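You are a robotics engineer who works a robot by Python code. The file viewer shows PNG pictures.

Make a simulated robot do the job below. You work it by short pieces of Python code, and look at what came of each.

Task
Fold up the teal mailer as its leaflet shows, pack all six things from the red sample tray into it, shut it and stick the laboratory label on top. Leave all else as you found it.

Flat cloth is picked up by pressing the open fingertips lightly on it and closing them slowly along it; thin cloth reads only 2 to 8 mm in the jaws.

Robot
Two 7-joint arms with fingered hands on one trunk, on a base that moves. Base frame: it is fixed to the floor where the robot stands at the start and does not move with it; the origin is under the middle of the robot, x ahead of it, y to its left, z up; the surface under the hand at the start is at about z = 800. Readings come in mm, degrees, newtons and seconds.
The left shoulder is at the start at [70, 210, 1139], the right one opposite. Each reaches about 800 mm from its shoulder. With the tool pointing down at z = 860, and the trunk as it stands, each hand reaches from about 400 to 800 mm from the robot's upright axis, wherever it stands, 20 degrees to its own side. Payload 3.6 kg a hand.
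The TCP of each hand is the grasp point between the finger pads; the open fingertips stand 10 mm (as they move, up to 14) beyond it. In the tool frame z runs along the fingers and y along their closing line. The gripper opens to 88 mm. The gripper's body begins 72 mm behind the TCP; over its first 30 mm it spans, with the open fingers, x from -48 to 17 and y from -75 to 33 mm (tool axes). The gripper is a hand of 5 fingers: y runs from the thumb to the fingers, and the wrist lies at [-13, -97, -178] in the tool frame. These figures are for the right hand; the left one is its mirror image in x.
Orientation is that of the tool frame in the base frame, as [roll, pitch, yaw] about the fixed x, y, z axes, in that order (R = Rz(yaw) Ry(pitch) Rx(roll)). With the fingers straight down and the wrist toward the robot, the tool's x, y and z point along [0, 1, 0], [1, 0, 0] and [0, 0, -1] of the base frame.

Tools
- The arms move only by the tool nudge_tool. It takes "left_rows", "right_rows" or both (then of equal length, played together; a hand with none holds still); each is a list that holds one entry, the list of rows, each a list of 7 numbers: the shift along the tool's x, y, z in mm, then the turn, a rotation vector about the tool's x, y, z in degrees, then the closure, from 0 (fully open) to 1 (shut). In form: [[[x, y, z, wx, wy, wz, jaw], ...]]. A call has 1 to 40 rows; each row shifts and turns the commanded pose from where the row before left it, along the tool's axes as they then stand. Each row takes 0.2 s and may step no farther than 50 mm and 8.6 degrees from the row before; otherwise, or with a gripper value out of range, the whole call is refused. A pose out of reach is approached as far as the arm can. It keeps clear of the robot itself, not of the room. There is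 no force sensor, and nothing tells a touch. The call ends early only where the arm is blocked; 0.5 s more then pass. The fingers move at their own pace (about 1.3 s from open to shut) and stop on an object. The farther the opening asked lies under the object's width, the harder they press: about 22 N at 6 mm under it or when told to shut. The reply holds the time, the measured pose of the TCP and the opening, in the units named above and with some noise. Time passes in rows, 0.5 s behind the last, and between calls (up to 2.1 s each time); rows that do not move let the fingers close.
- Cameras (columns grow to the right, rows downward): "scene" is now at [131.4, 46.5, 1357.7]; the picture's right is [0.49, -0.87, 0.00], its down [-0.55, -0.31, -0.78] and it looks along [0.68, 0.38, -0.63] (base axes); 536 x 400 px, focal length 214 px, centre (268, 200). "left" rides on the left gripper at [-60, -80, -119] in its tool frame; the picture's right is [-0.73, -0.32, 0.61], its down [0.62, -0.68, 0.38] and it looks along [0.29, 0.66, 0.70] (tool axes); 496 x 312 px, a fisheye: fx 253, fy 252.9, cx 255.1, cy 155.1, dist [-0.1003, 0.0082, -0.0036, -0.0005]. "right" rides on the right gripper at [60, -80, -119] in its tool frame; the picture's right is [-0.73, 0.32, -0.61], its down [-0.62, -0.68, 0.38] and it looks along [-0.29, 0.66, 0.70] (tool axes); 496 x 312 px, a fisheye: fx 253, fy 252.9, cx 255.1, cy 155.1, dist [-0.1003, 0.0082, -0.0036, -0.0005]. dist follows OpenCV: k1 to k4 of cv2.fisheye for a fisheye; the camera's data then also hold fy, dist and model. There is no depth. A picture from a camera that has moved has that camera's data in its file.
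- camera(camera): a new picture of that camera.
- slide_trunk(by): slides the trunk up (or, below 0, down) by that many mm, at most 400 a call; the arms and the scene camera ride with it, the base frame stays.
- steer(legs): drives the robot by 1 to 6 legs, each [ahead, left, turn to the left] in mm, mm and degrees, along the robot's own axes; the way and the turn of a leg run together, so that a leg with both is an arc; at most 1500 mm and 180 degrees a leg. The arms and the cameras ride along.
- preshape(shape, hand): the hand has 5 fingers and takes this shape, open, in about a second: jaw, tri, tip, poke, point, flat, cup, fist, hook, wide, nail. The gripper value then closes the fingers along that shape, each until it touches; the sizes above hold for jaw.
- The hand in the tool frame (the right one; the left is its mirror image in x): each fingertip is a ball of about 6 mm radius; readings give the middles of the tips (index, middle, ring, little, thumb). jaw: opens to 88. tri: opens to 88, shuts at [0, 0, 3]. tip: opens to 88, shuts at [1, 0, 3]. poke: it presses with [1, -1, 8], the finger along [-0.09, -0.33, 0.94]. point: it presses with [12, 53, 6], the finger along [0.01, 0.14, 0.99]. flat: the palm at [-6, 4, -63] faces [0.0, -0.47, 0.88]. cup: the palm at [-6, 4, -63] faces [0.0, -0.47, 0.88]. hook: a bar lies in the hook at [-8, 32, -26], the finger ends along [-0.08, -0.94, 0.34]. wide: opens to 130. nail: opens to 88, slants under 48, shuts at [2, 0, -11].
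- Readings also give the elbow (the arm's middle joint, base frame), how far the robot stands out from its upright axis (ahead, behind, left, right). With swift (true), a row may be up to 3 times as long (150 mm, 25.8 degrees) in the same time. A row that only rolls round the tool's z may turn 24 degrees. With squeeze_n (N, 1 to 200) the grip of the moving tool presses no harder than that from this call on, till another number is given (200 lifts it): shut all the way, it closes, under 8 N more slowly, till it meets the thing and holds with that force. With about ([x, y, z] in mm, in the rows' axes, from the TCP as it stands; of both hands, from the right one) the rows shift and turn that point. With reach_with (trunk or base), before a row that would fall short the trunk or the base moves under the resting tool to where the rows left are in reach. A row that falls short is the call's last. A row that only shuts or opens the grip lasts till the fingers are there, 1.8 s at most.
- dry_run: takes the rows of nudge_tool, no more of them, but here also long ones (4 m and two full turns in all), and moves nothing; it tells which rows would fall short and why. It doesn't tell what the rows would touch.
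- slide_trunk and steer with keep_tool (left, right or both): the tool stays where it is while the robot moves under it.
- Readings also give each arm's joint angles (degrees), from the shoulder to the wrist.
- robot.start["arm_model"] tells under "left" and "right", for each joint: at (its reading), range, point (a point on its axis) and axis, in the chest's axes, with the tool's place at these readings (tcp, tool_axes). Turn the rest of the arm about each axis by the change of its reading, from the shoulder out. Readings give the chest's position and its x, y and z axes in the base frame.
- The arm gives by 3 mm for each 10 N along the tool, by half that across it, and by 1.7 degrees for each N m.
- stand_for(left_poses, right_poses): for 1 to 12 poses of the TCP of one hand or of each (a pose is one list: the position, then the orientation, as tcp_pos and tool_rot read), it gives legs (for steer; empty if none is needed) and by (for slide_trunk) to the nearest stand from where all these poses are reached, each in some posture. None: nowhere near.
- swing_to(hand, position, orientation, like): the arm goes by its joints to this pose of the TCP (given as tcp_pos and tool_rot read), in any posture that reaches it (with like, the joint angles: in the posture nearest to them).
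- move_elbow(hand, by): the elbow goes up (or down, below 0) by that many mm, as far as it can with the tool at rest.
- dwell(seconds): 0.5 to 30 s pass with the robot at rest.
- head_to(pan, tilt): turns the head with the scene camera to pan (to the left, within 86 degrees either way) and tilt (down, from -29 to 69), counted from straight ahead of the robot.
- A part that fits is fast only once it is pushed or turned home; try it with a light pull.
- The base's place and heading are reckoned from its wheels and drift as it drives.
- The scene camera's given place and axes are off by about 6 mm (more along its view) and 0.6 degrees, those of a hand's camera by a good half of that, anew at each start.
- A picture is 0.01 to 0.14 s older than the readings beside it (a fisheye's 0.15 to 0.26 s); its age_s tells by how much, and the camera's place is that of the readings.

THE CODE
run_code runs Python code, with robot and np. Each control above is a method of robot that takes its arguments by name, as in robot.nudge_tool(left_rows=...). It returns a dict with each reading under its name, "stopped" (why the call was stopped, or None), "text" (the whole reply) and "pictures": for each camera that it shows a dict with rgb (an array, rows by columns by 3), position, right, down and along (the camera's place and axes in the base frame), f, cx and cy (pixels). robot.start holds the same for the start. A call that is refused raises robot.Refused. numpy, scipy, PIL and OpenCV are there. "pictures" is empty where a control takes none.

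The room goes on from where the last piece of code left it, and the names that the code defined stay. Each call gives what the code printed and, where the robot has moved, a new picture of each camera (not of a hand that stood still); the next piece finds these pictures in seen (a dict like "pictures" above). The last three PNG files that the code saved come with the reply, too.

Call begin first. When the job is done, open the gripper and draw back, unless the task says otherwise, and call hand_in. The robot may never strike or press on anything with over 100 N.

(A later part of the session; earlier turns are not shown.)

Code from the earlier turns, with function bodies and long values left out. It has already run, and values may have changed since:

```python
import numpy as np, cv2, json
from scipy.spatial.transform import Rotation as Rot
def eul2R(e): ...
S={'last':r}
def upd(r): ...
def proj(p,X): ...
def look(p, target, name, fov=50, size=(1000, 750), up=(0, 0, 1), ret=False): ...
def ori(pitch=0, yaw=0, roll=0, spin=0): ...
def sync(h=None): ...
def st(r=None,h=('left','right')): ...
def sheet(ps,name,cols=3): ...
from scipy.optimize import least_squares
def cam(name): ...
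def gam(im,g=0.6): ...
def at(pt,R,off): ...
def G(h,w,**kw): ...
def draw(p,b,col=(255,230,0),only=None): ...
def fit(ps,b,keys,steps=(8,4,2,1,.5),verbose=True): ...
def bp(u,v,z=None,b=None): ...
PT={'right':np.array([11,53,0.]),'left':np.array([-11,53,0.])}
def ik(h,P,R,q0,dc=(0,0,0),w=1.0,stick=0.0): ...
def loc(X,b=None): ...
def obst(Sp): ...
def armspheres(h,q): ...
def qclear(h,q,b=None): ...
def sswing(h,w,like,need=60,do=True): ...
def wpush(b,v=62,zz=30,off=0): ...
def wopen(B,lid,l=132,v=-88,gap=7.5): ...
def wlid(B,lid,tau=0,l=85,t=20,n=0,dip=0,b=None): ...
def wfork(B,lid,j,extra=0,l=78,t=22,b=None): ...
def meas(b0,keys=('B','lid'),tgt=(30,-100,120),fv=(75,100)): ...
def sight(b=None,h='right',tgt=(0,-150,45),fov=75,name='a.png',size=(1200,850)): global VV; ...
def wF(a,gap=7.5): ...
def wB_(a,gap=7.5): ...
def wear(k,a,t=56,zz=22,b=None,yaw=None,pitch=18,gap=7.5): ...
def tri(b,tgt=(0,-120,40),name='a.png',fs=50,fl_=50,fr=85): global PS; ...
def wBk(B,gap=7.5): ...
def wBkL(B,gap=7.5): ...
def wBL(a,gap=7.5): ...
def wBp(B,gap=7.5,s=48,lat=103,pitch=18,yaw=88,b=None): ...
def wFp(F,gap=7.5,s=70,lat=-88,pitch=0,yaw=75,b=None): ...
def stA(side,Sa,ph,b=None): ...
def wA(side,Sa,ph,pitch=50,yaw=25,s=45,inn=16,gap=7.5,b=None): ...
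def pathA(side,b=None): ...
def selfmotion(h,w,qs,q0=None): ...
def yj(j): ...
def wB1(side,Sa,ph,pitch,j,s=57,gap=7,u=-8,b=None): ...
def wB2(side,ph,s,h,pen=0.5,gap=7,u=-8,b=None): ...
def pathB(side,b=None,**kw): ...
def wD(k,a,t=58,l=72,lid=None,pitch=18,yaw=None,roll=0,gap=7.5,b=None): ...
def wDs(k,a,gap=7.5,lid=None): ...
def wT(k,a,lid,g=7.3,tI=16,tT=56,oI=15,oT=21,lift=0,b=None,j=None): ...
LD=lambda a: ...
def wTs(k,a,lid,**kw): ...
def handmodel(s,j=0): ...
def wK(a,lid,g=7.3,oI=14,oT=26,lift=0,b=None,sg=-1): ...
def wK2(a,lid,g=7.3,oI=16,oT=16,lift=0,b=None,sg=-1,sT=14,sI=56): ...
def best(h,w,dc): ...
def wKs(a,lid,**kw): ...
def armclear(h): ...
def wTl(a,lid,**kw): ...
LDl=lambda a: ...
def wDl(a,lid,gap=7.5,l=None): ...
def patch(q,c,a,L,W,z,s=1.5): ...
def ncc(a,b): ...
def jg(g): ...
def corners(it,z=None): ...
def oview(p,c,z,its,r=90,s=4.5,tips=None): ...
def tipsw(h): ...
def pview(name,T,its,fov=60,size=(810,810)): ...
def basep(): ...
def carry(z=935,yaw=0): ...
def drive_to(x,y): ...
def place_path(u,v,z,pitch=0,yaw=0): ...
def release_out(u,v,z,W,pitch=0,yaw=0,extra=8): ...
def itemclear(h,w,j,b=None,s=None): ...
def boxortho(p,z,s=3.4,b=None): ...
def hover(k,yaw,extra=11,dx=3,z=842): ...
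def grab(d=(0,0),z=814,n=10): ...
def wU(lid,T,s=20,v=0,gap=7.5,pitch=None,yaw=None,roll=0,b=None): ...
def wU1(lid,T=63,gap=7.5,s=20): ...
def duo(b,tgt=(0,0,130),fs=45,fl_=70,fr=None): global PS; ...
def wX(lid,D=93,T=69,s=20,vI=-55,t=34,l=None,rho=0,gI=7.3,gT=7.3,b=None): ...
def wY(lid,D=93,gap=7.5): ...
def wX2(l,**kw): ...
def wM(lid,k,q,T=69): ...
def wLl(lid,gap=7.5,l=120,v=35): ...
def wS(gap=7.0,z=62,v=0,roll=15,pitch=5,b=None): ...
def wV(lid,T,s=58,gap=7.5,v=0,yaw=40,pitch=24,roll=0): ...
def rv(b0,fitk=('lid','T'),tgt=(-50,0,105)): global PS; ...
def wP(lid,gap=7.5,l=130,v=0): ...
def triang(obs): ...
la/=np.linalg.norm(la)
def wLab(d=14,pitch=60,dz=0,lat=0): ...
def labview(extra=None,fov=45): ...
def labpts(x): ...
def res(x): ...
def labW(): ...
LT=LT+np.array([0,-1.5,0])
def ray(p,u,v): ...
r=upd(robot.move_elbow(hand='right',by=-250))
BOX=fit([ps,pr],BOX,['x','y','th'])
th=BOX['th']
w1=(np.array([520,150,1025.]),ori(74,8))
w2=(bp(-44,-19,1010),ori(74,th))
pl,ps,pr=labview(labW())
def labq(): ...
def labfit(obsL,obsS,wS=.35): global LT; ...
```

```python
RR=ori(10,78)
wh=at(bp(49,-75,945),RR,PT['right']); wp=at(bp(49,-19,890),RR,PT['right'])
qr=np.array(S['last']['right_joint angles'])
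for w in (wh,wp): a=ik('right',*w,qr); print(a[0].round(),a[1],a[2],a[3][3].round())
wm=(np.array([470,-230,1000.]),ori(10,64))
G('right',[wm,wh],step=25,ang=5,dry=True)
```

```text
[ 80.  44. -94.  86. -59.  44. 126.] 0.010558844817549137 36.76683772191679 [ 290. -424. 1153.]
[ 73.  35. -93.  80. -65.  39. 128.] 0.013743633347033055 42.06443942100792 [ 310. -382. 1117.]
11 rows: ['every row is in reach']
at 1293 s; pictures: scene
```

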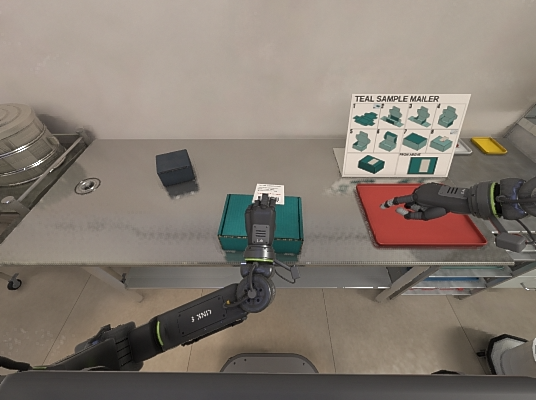

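```python
def wlab(h,u=57,v=-19,pitch=74,dyaw=1.2,roll=0):
    return at(bp(u,v,885+h),ori(pitch,BOX['th']+dyaw,roll),LT[2:].mean(0))
G('left',[wlab(18)],step=12,ang=3)
G('right',[wm,wh],step=20,ang=4)
def three(T,fl=60,fs=30,fr=60,ex=None,b=None):
    global pl,ps,pr
    pl=cam('left'); ps=cam('scene'); pr=cam('right'); ims=[]
    for p,f in((pl,fl),(ps,fs),(pr,fr)):
        q=look(p,T,None,fov=f,size=(860,660)); q['rgb']=gam(q['rgb'],.8).copy()
        im=np.ascontiguousarray(draw(q,b)) if b else q['rgb']
        for e,c in (ex or []): cv2.polylines(im,[np.round(proj(q,np.array(e))).astype(np.int32)],True,c,1)
        ims.append(im)
    sheet(ims,'a.png',2)
def tgt(): return [bp(-57,19,882),bp(-57,-57,882),bp(57,-57,885),bp(57,19,885)]
three(bp(0,-19,895),70,34,80,[(labW(),(0,255,255)),(tgt(),(255,255,0))],BOX)
print([loc(p).round(1) for p in labW()])
```

```text
left [446.5, -12.1, 945.6] [105.9, -0.2, 88.8] gap 0.0 err [-0.7  1.   1.5] [ 0.2 -0.1  0.1] q [14.0, 20.5, -68.2, 107.7, -90.9, -68.4, 94.6] elb [135.0, 276.2, 908.5]
right [531.2, -124.6, 935.9] [170.1, 0.0, 167.9] gap 0.2 err [-1.4  0.5  0.1] [-0.1  0.  -0.1] q [49.7, 36.5, -45.7, 87.6, -90.6, 69.1, 134.3] elb [267.1, -395.8, 1043.4]
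[array([-48.4,  20.8, 147.1]), array([-47.9, -55.2, 147.1]), array([ 57.4, -54.5, 103.4]), array([ 56.9,  21.5, 103.4])]
at 1297 s; pictures: scene, right, left, a.png
```

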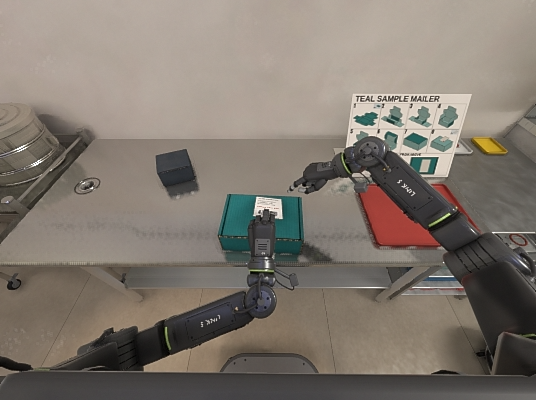

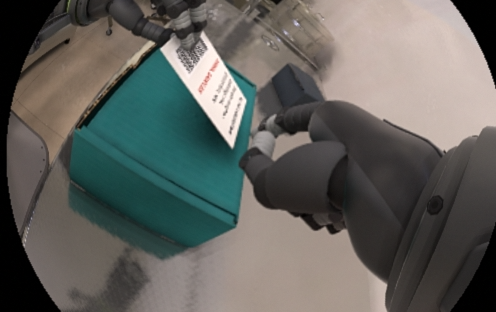

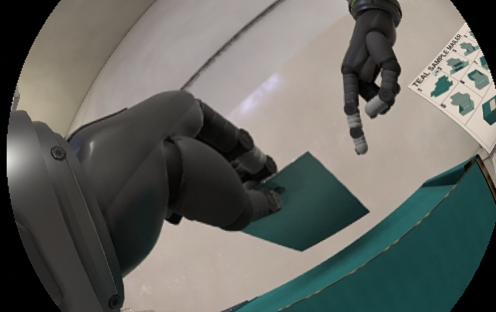

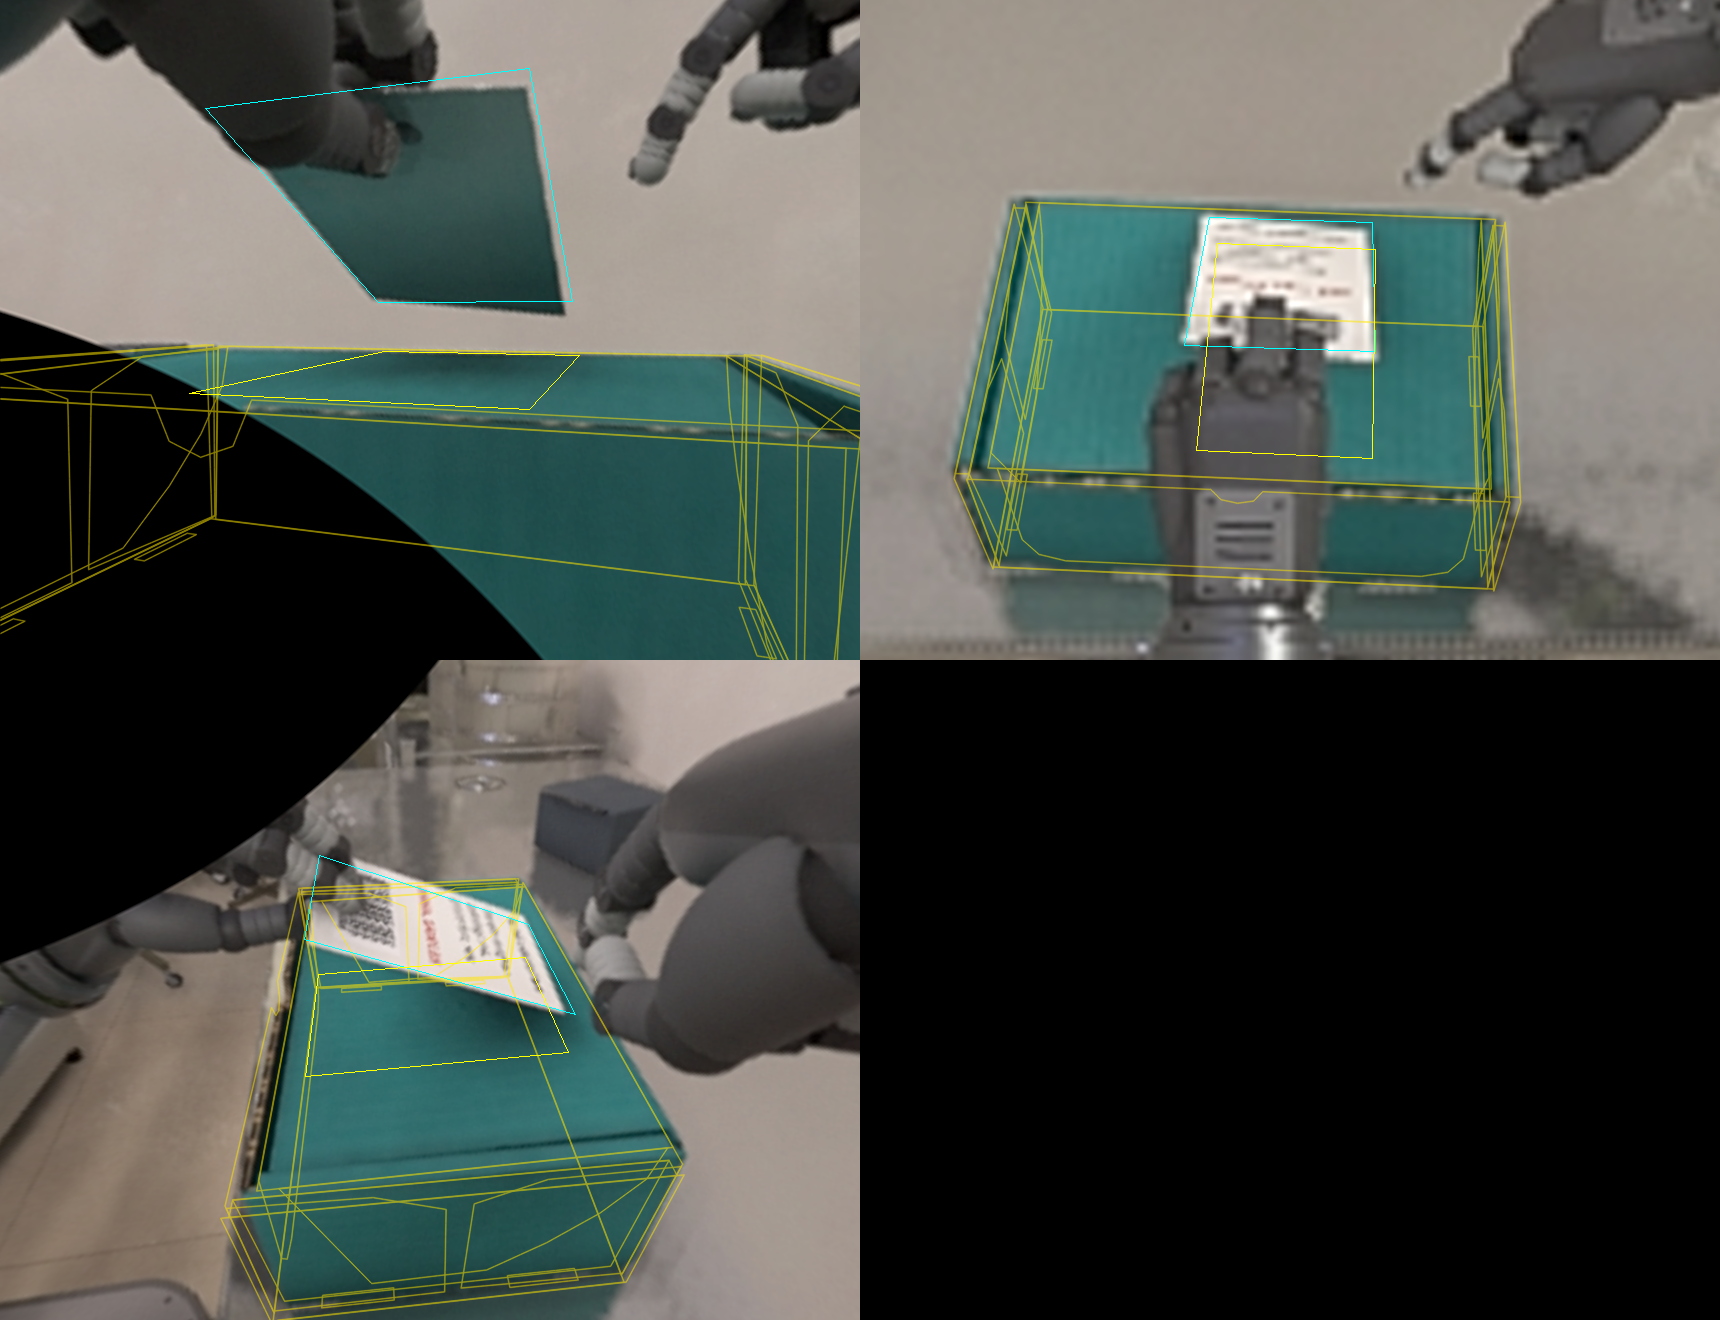

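```python
for pp in ([ps],[pr],[pl],[ps,pr,pl]): bb=fit(pp,BOX,['x','y','th'])
# leaflet close-up
o,d=ray(ps,422,165); q=look(ps,o+d*600,None,fov=12,size=(700,560))
o,d=ray(ps,371,164); q2=look(ps,o+d*600,None,fov=12,size=(700,560))
sheet([boxortho(ps,885),boxortho(pr,885)],'a.png',2)
sheet([q['rgb'],q2['rgb']],'b.png',2)
```

```text
{'x': 488, 'y': 6.8, 'th': -2.5} cost 1696
{'x': 488, 'y': -5.7, 'th': -0.3} cost 6148
{'x': 487, 'y': 5.3, 'th': -9.7} cost 7350
{'x': 489, 'y': 9.3, 'th': -1.6} cost 15771
at 1297 s; pictures: a.png, b.png
```

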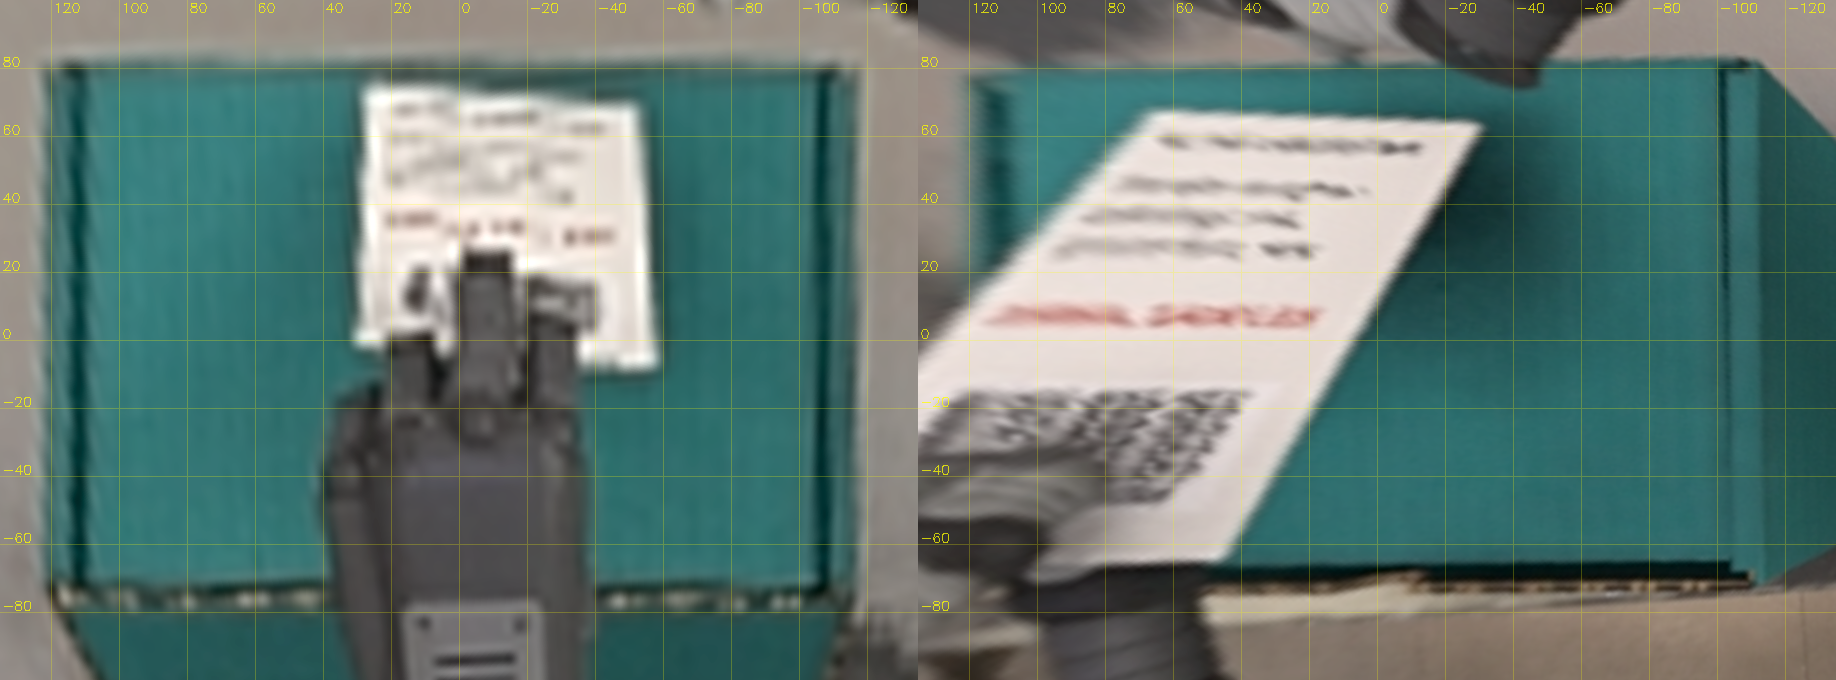

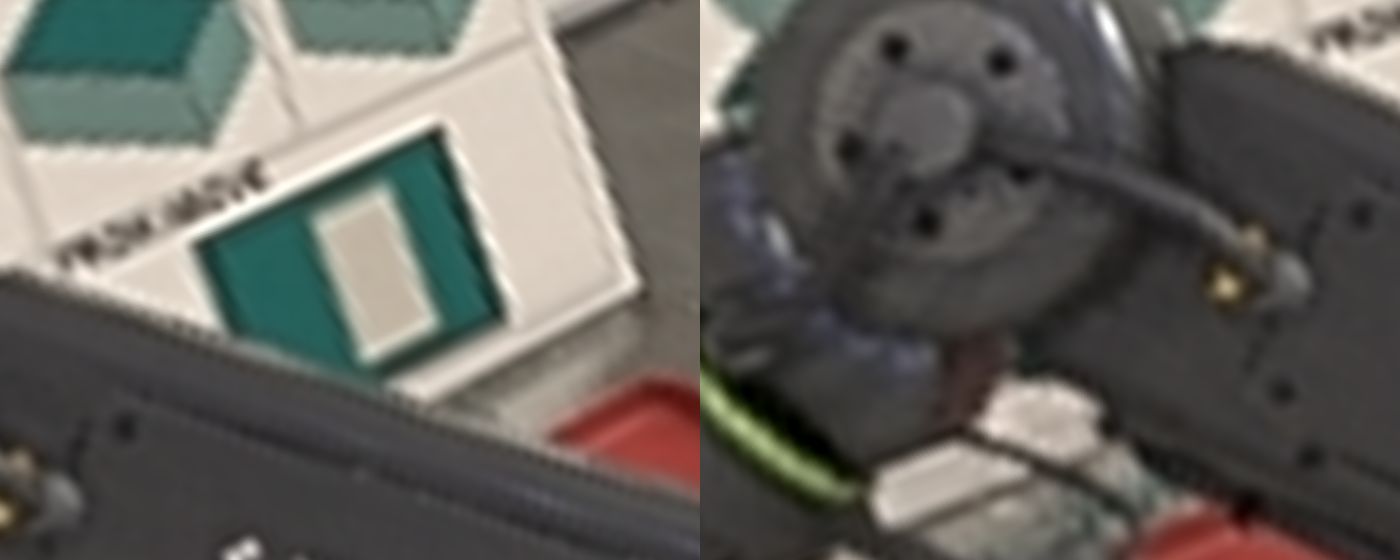

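```python
G('left',[wlab(5,u=62,v=-22)],step=5,ang=3)
three(bp(10,-19,895),60,26,60,[(tgt(),(255,255,0))])
sheet([boxortho(ps,885),boxortho(pr,885)],'b.png',2)
```

```text
left [451.4, -16.1, 930.8] [106.0, -0.3, 88.8] gap 0.0 err [-0.7  0.2 -0.3] [ 0.3 -0.   0.1] q [11.9, 18.2, -65.6, 104.1, -94.0, -65.9, 97.1] elb [129.3, 265.1, 904.0]
at 1299 s; pictures: scene, left, a.png, b.png
```

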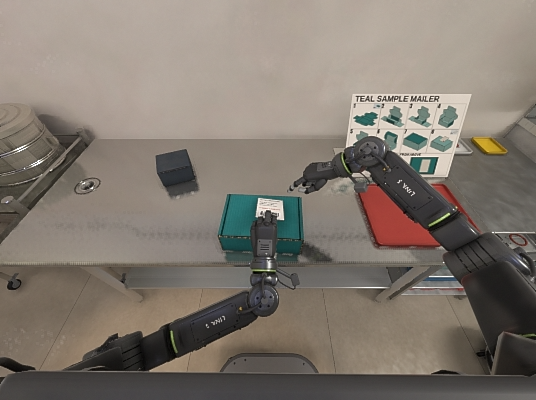

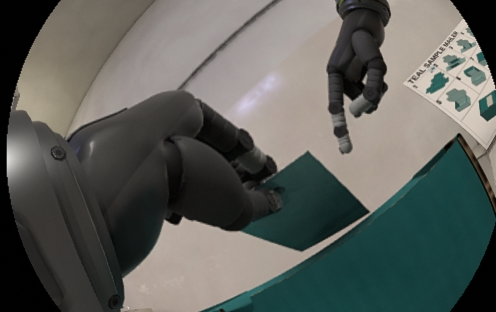

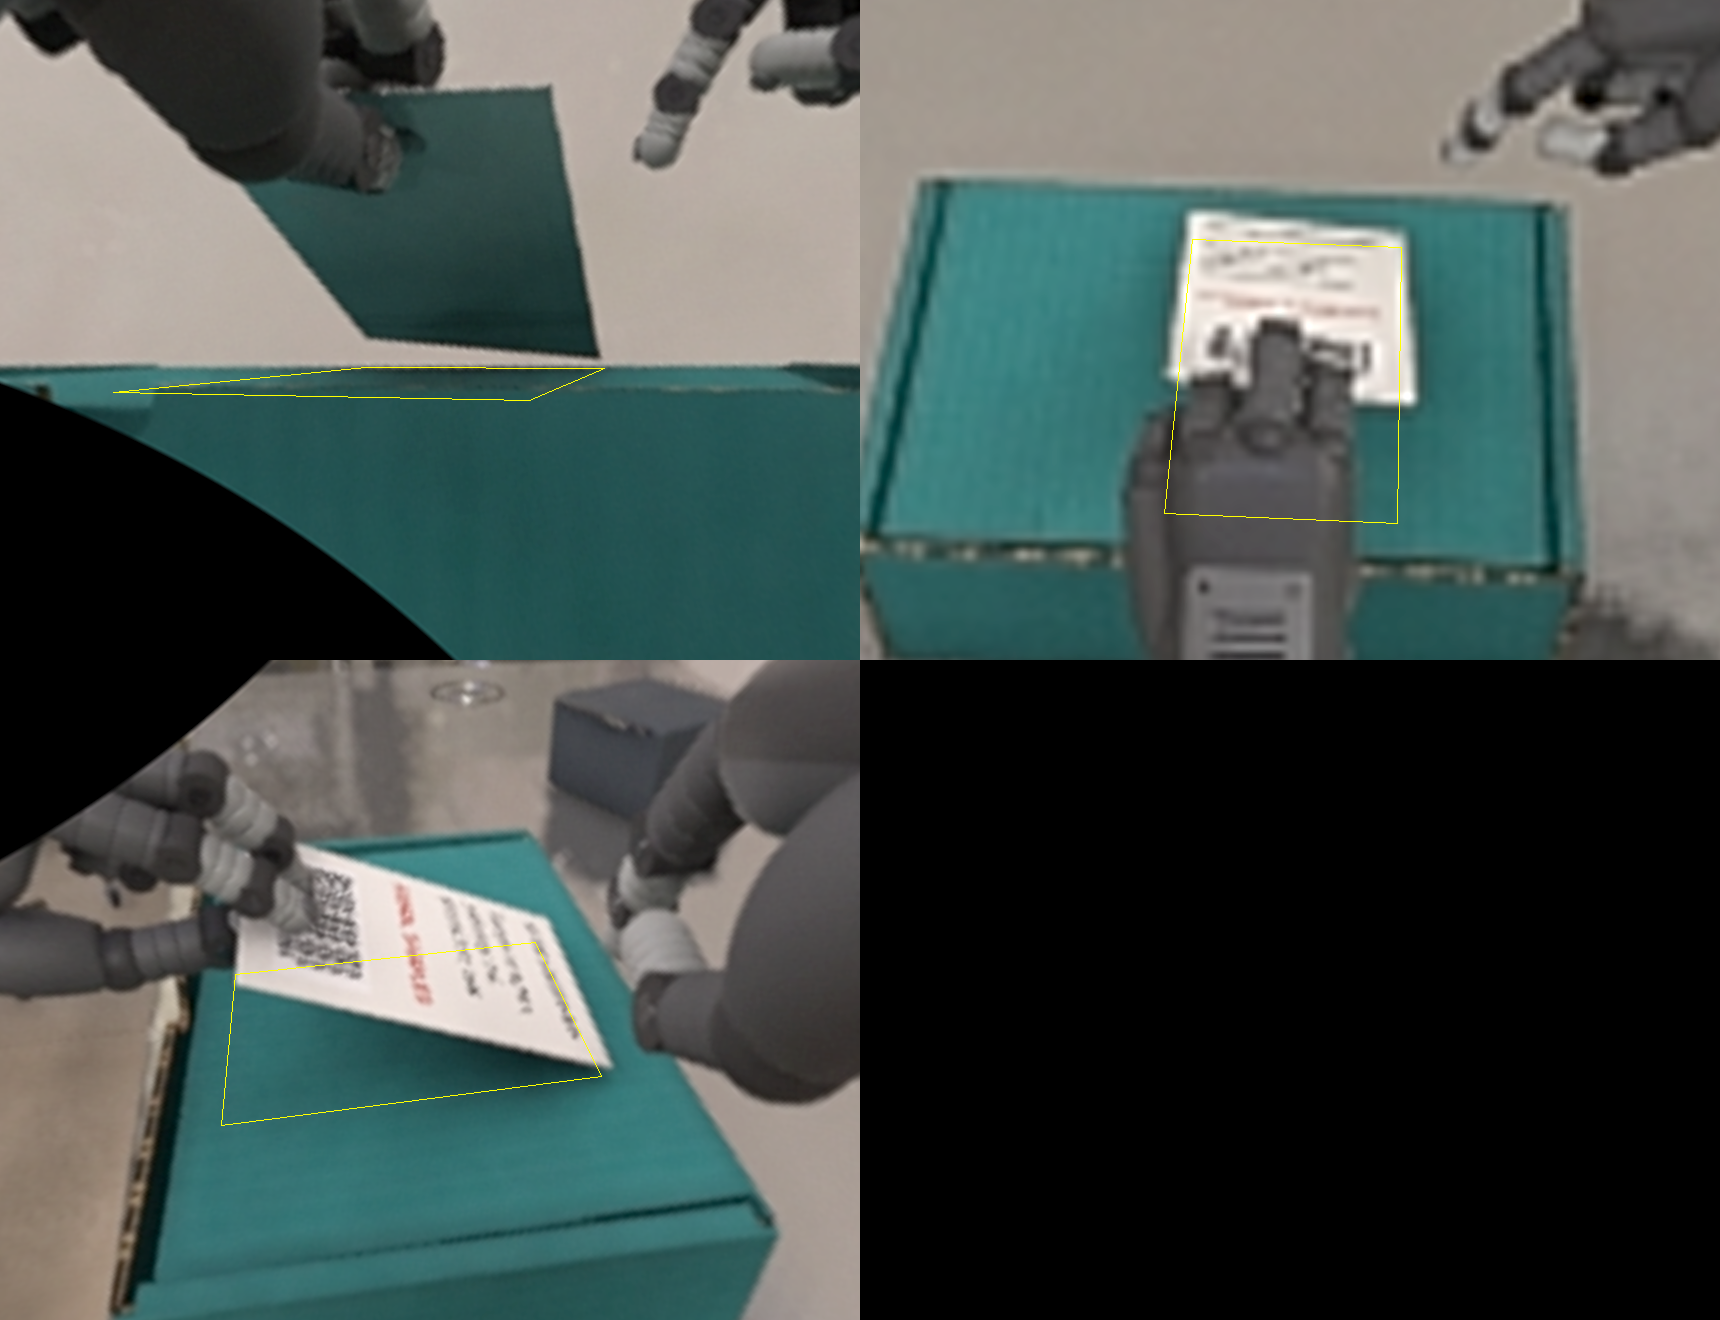

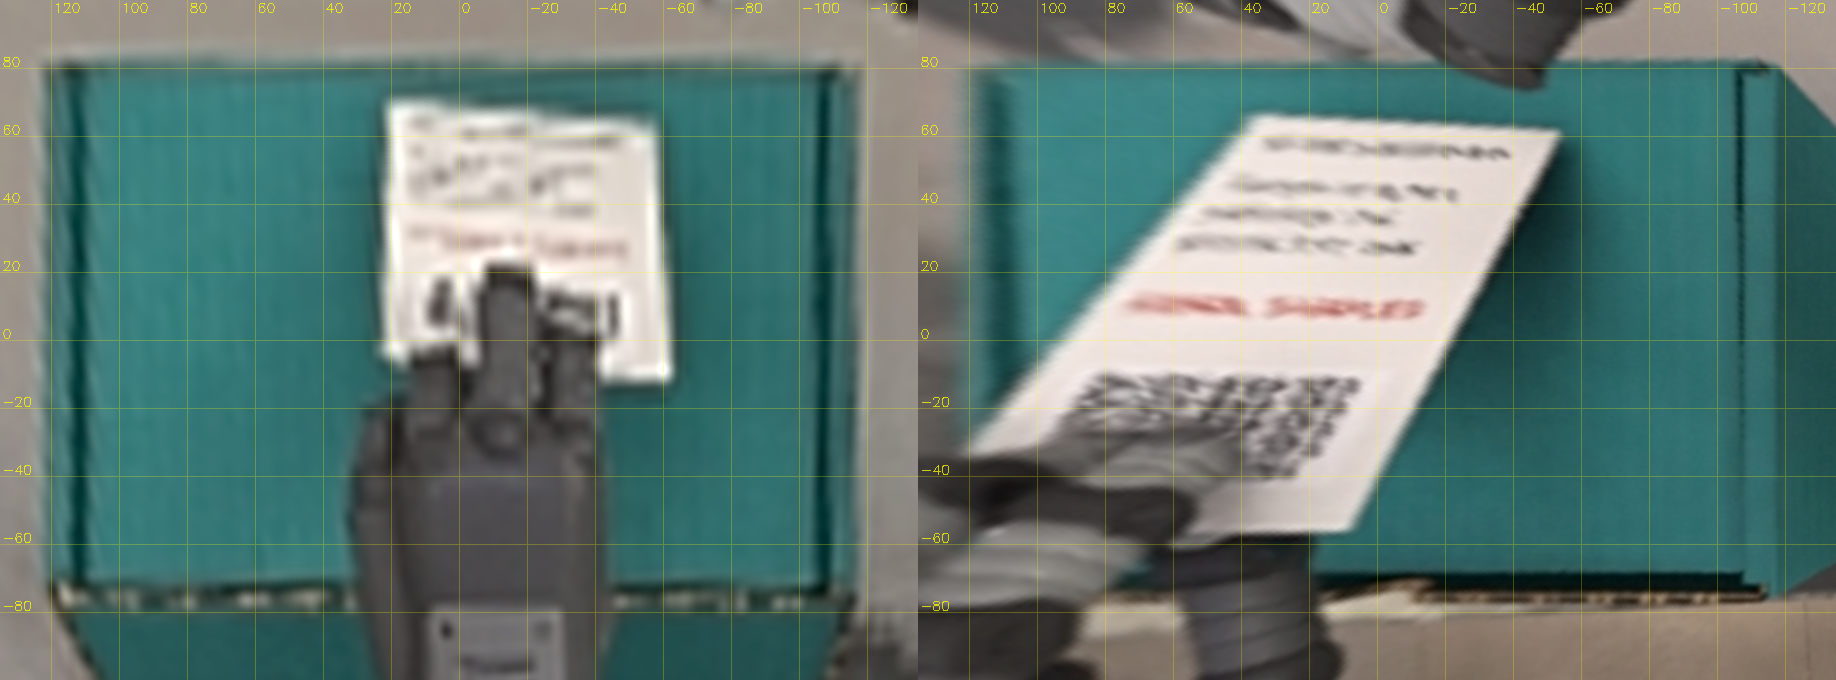

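```python
def wlab2(h,u=61,v=-21,pitch=74,dyaw=1.2,roll=-4):
    R=ori(pitch,BOX['th']+dyaw); ax=R@(LT[2:].mean(0)-LT[:2].mean(0)); ax/=np.linalg.norm(ax)
    R=Rot.from_rotvec(ax*roll,degrees=True).as_matrix()@R
    return at(bp(u,v,885+h),R,LT[2:].mean(0))
G('left',[wlab2(5)],step=3,ang=1.5)
three(bp(10,-19,895),60,26,60,[(tgt(),(255,255,0))])
sheet([boxortho(ps,885),boxortho(pr,885)],'b.png',2)
```

```text
left [452.3, -14.4, 931.8] [106.0, 3.4, 90.2] gap 0.0 err [1.2 0.8 0.7] [ 0.3 -0.1 -0. ] q [11.1, 16.9, -65.2, 103.4, -94.5, -67.9, 99.6] elb [124.1, 258.7, 901.7]
at 1300 s; pictures: scene, left, a.png, b.png
```

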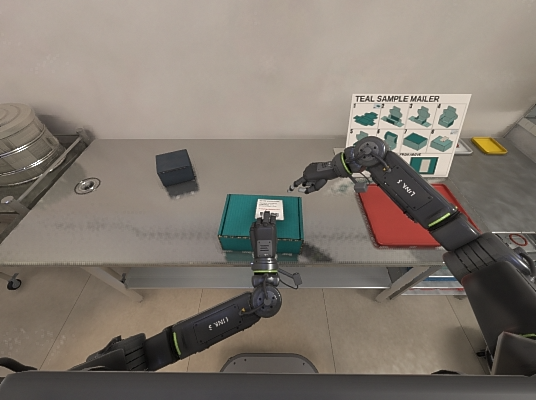

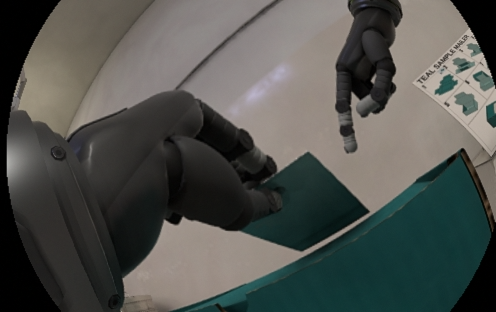

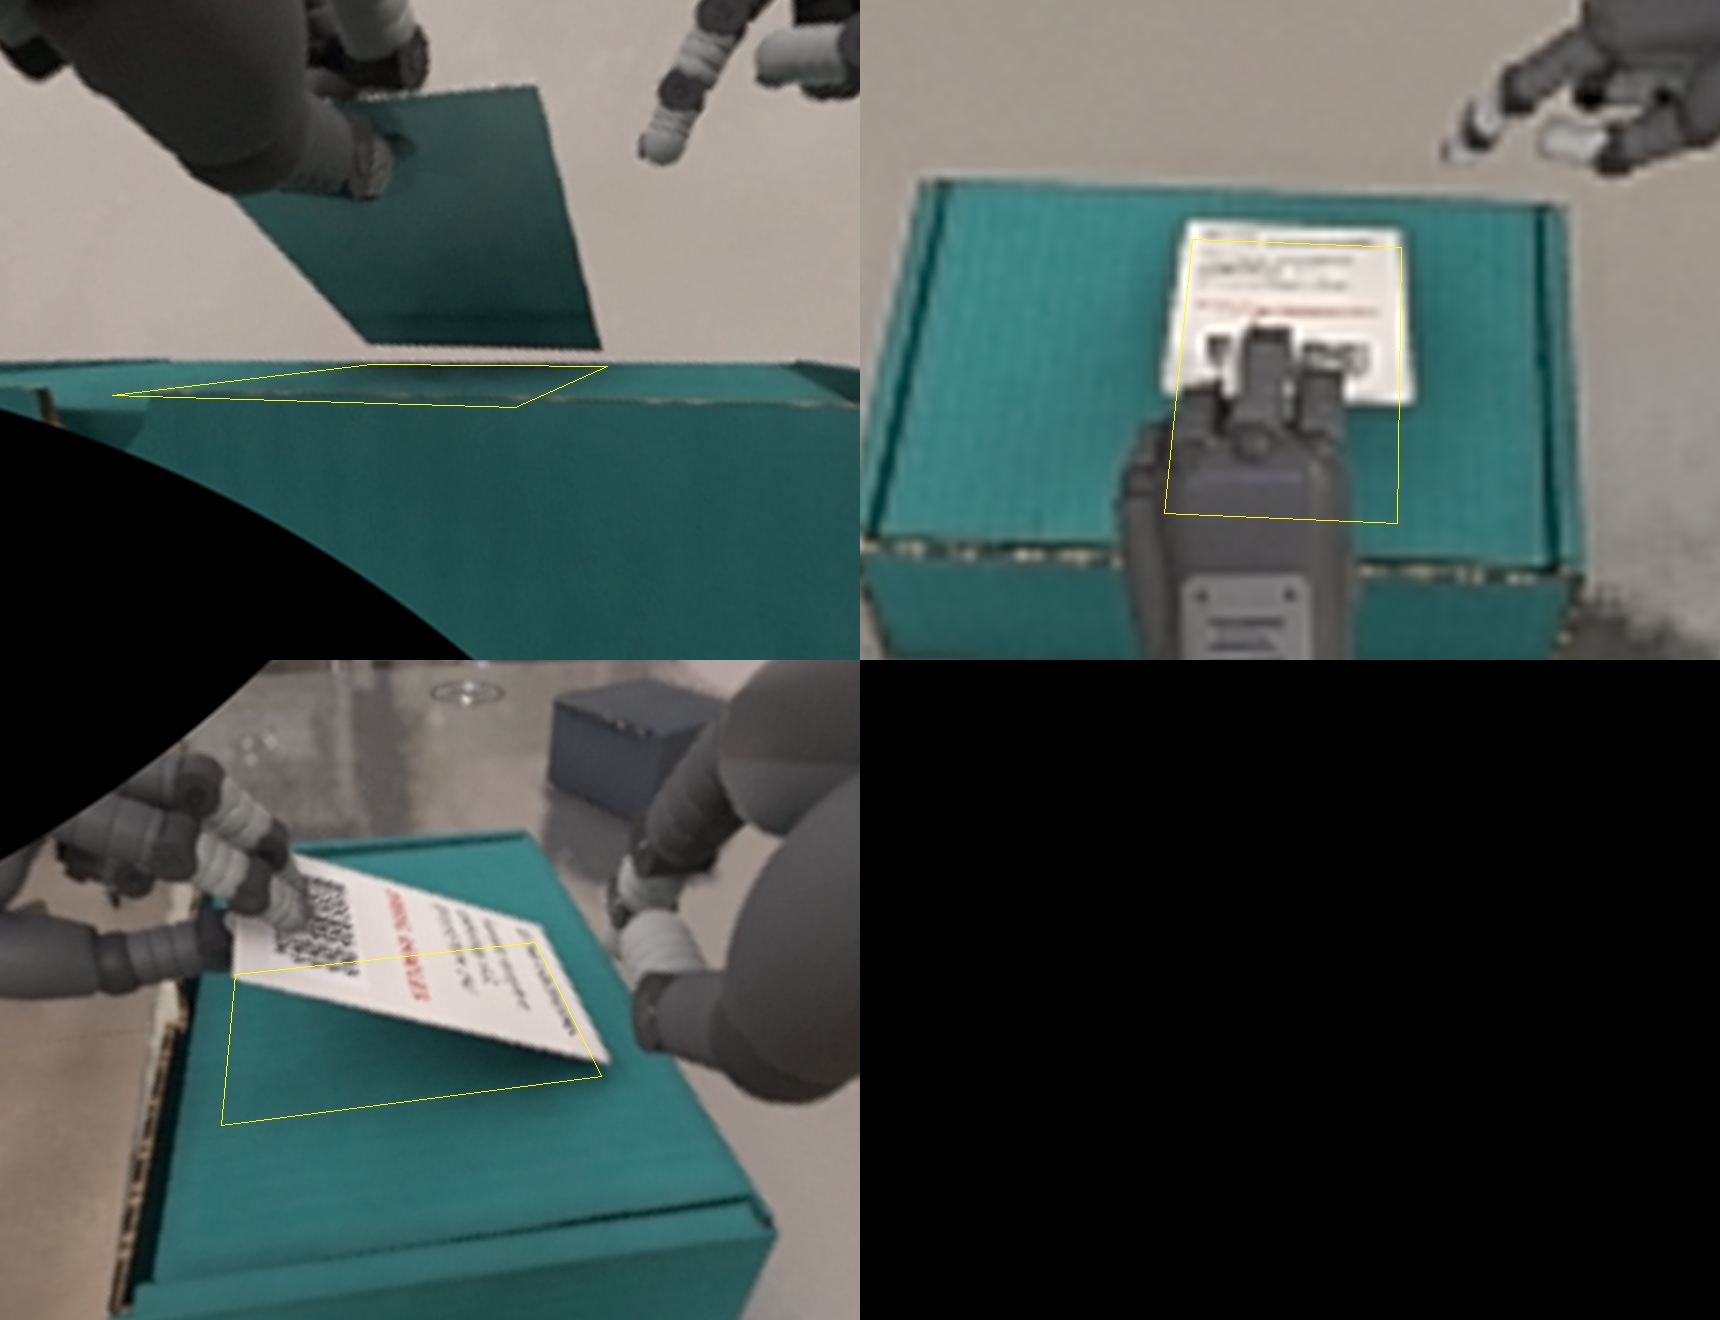

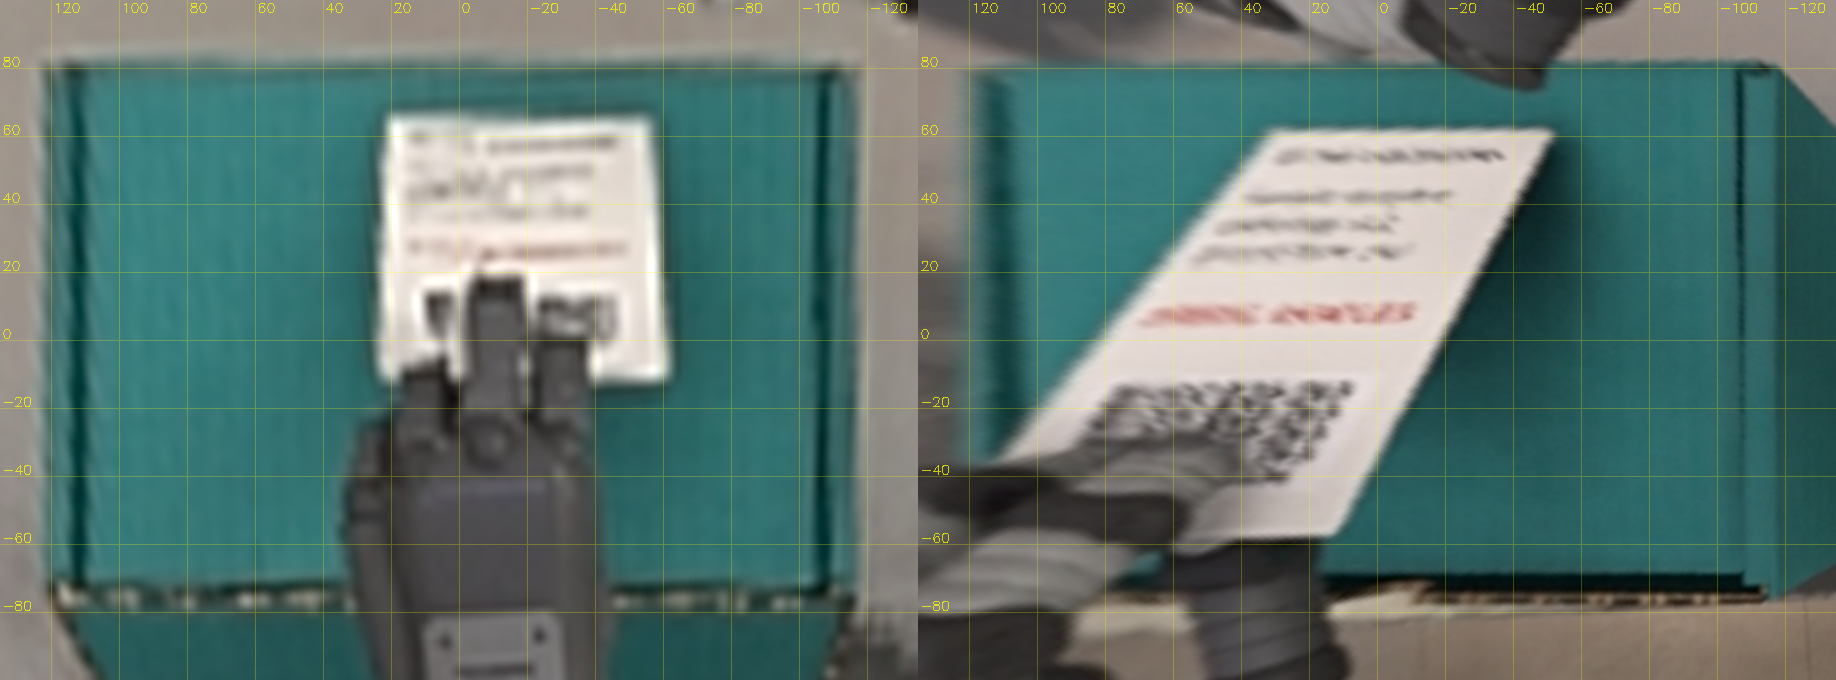

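```python
G('left',[wlab2(-2.5)],step=2,ang=1.5)
wi=lambda u,v,z,R=None: at(bp(u,v,z),RR if R is None else R,PT['right'])
G('right',[wi(50,-40,925),wi(50,-21,912)],step=10)
three(bp(25,-19,895),50,26,60,[(tgt(),(255,255,0))])
sheet([boxortho(ps,885),boxortho(pr,885)],'b.png',2)
print([loc(p).round(1) for p in tipsw('right')]); print([loc(p).round(1) for p in tipsw('left')])
```

```text
left [450.0, -14.4, 925.3] [106.0, 3.4, 90.2] gap 0.0 err [-1.1  0.8  1.7] [ 0.3 -0.1 -0. ] q [11.1, 16.8, -65.5, 101.9, -95.3, -68.3, 101.2] elb [121.9, 255.5, 901.3]
right [533.9, -71.4, 905.9] [170.0, 0.0, 168.0] gap 0.2 err [-2.  -0.2  3.1] [-0.  0.  0.] q [49.2, 29.6, -49.7, 84.0, -95.9, 64.6, 136.0] elb [280.7, -357.6, 1029.4]
[array([ 47.1, -21.1, 113.5]), array([ 56.3, -89.7, 151.8]), array([ 68.3, -95.6, 156.6]), array([ 77.8, -96.4, 158.9]), array([ 39.8, -50.6, 130.5])]
[array([-32.2, -27.9, 126.6]), array([-32.5, -13.8, 126.9]), array([-90.9,  -1.9, 134. ]), array([-95.9,   8.3, 135.1]), array([-35.5, -21.3, 119.6])]
at 1303 s; pictures: scene, right, left, a.png, b.png
```

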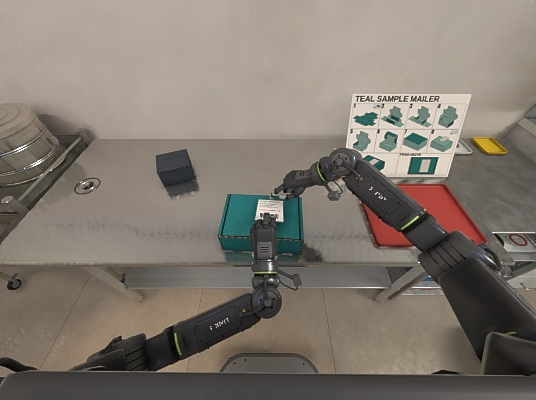

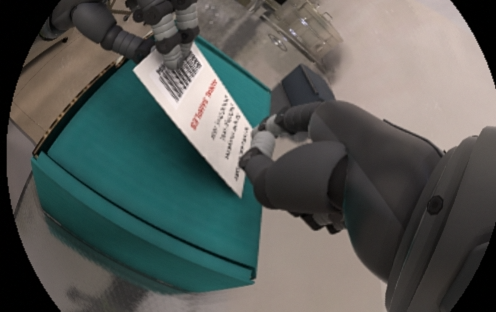

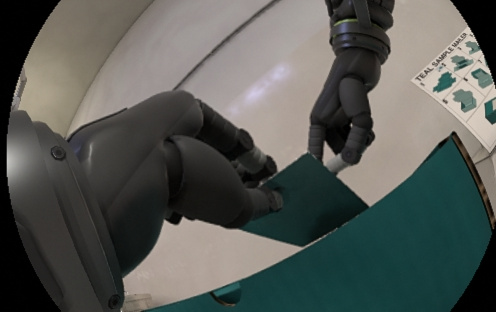

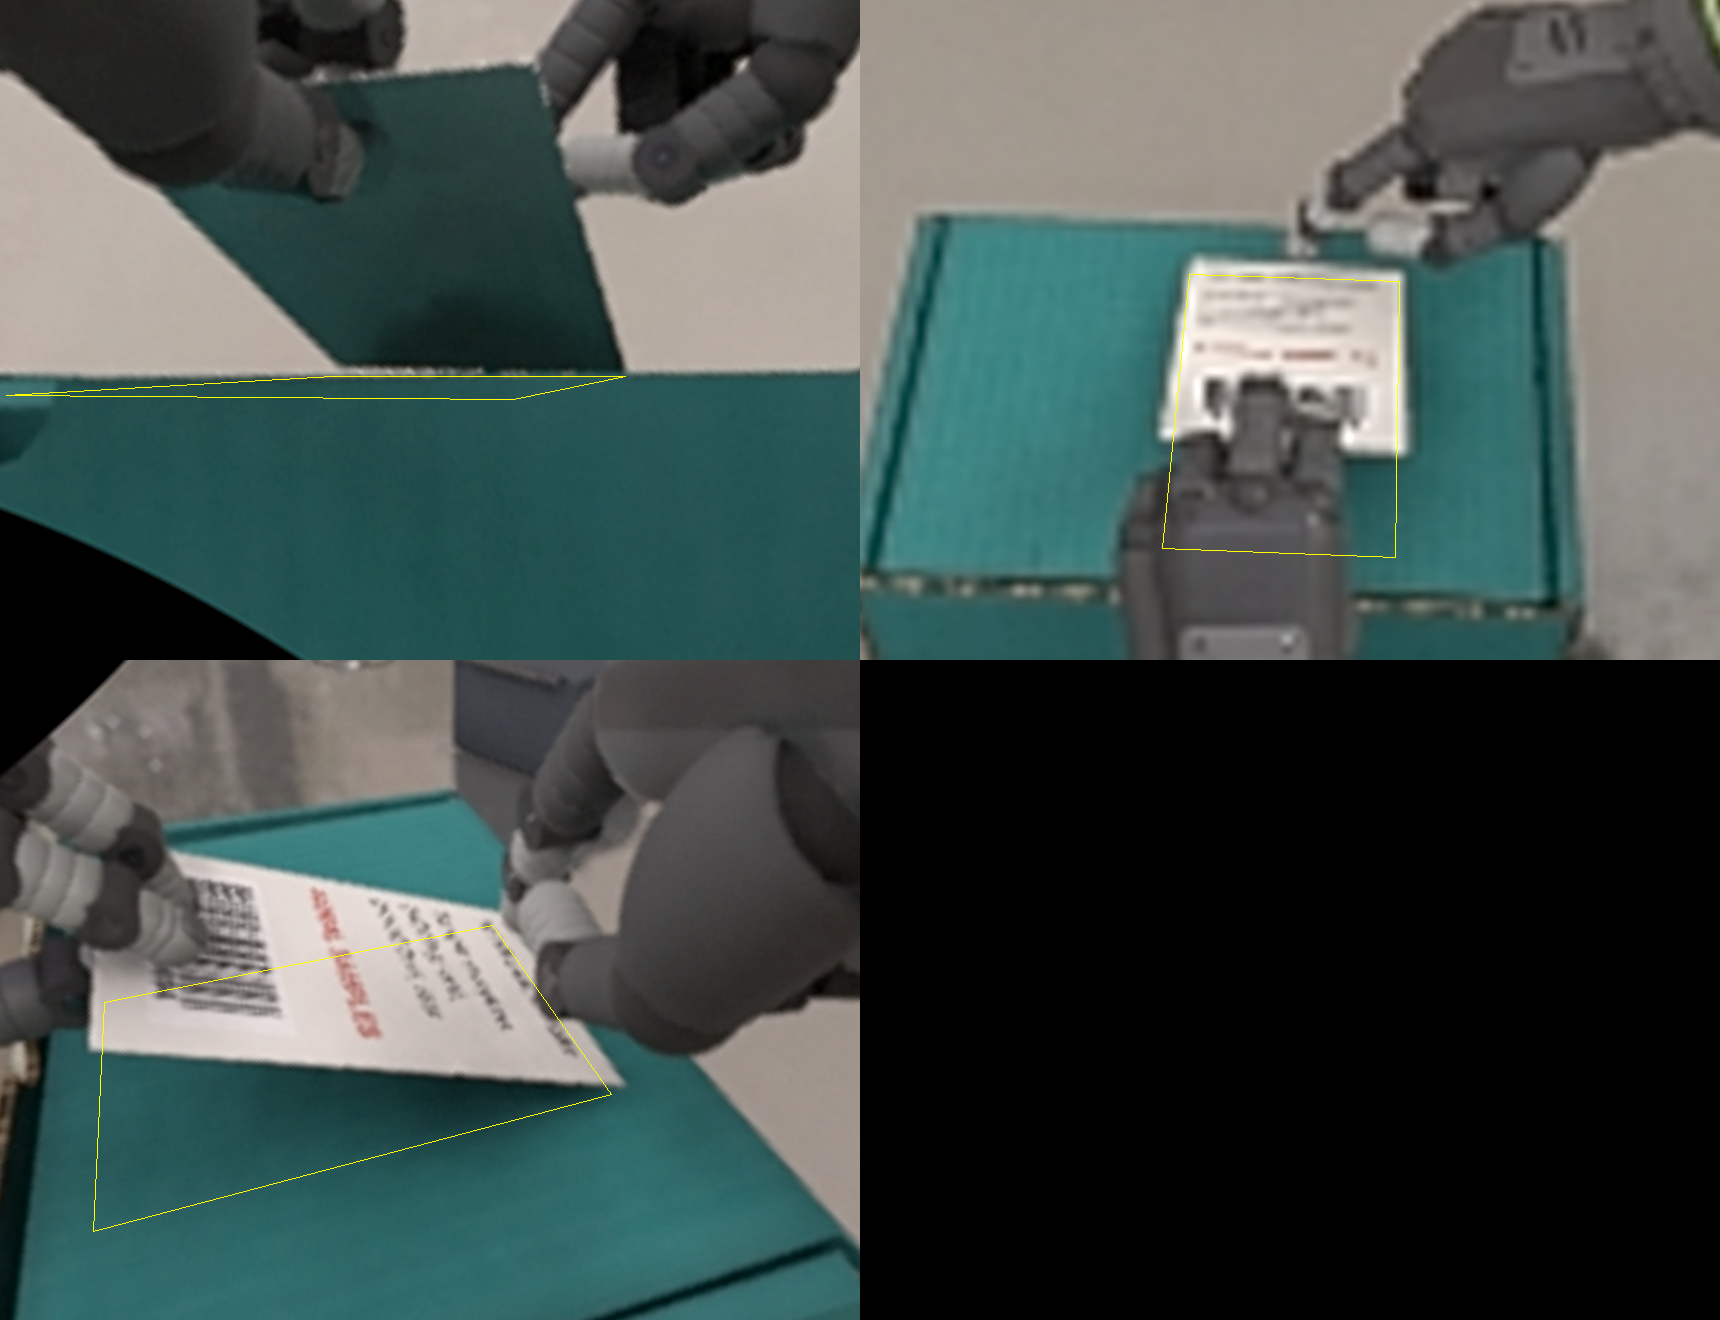

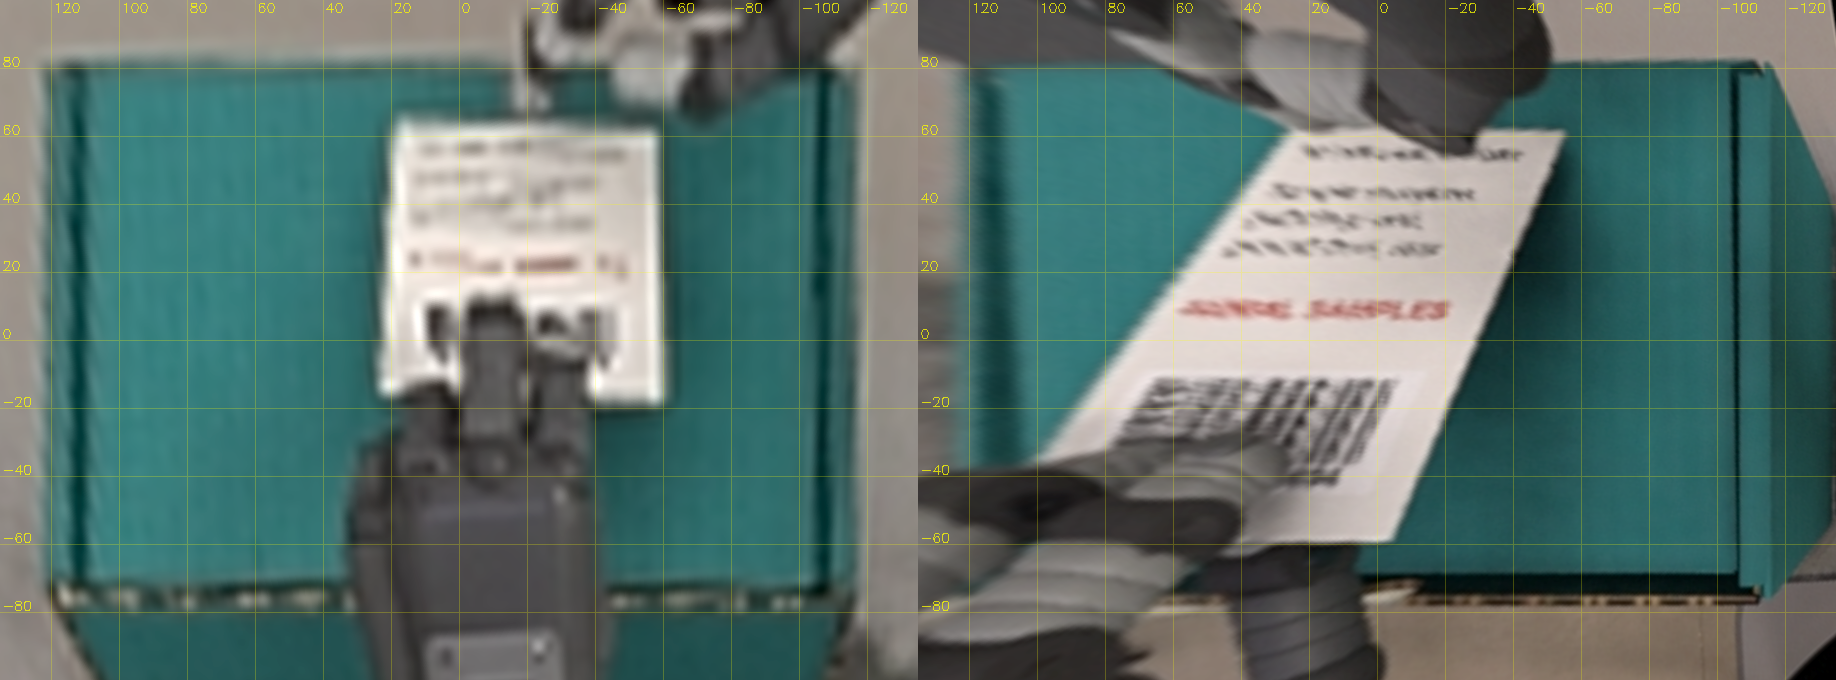

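```python
G('left',[wlab2(-4.5)],step=1,ang=1.5)
G('right',[wi(54,-21,900)],step=4); print([loc(p).round(1) for p in tipsw('right')][0])
G('right',[wi(54,-21,891)],step=2); print([loc(p).round(1) for p in tipsw('right')][0])
three(bp(25,-19,895),50,26,60,[(tgt(),(255,255,0))])
sheet([boxortho(ps,885),boxortho(pr,885)],'b.png',2)
```

```text
left [450.8, -14.8, 922.3] [106.0, 3.4, 90.2] gap 0.0 err [-0.3  0.4  0.7] [ 0.3 -0.1 -0. ] q [11.0, 16.8, -65.5, 101.5, -95.5, -68.4, 101.6] elb [121.9, 255.5, 901.3]
right [538.9, -72.0, 891.1] [170.1, -0.1, 167.9] gap 0.2 err [-1.  -0.6  0.3] [-0.1  0.1 -0.1] q [48.6, 28.8, -49.9, 81.6, -95.8, 63.8, 133.7] elb [275.6, -354.0, 1024.0]
[ 52.2 -21.5  98.6]
right [538.6, -71.0, 884.2] [169.8, 0.1, 167.9] gap 0.2 err [-1.3  0.4  2.4] [ 0.2 -0.1 -0.1] q [47.9, 28.4, -50.0, 80.6, -95.7, 63.0, 132.5] elb [276.8, -351.3, 1020.8]
[ 52.4 -20.2  92.8]
at 1307 s; pictures: scene, right, a.png, b.png
```

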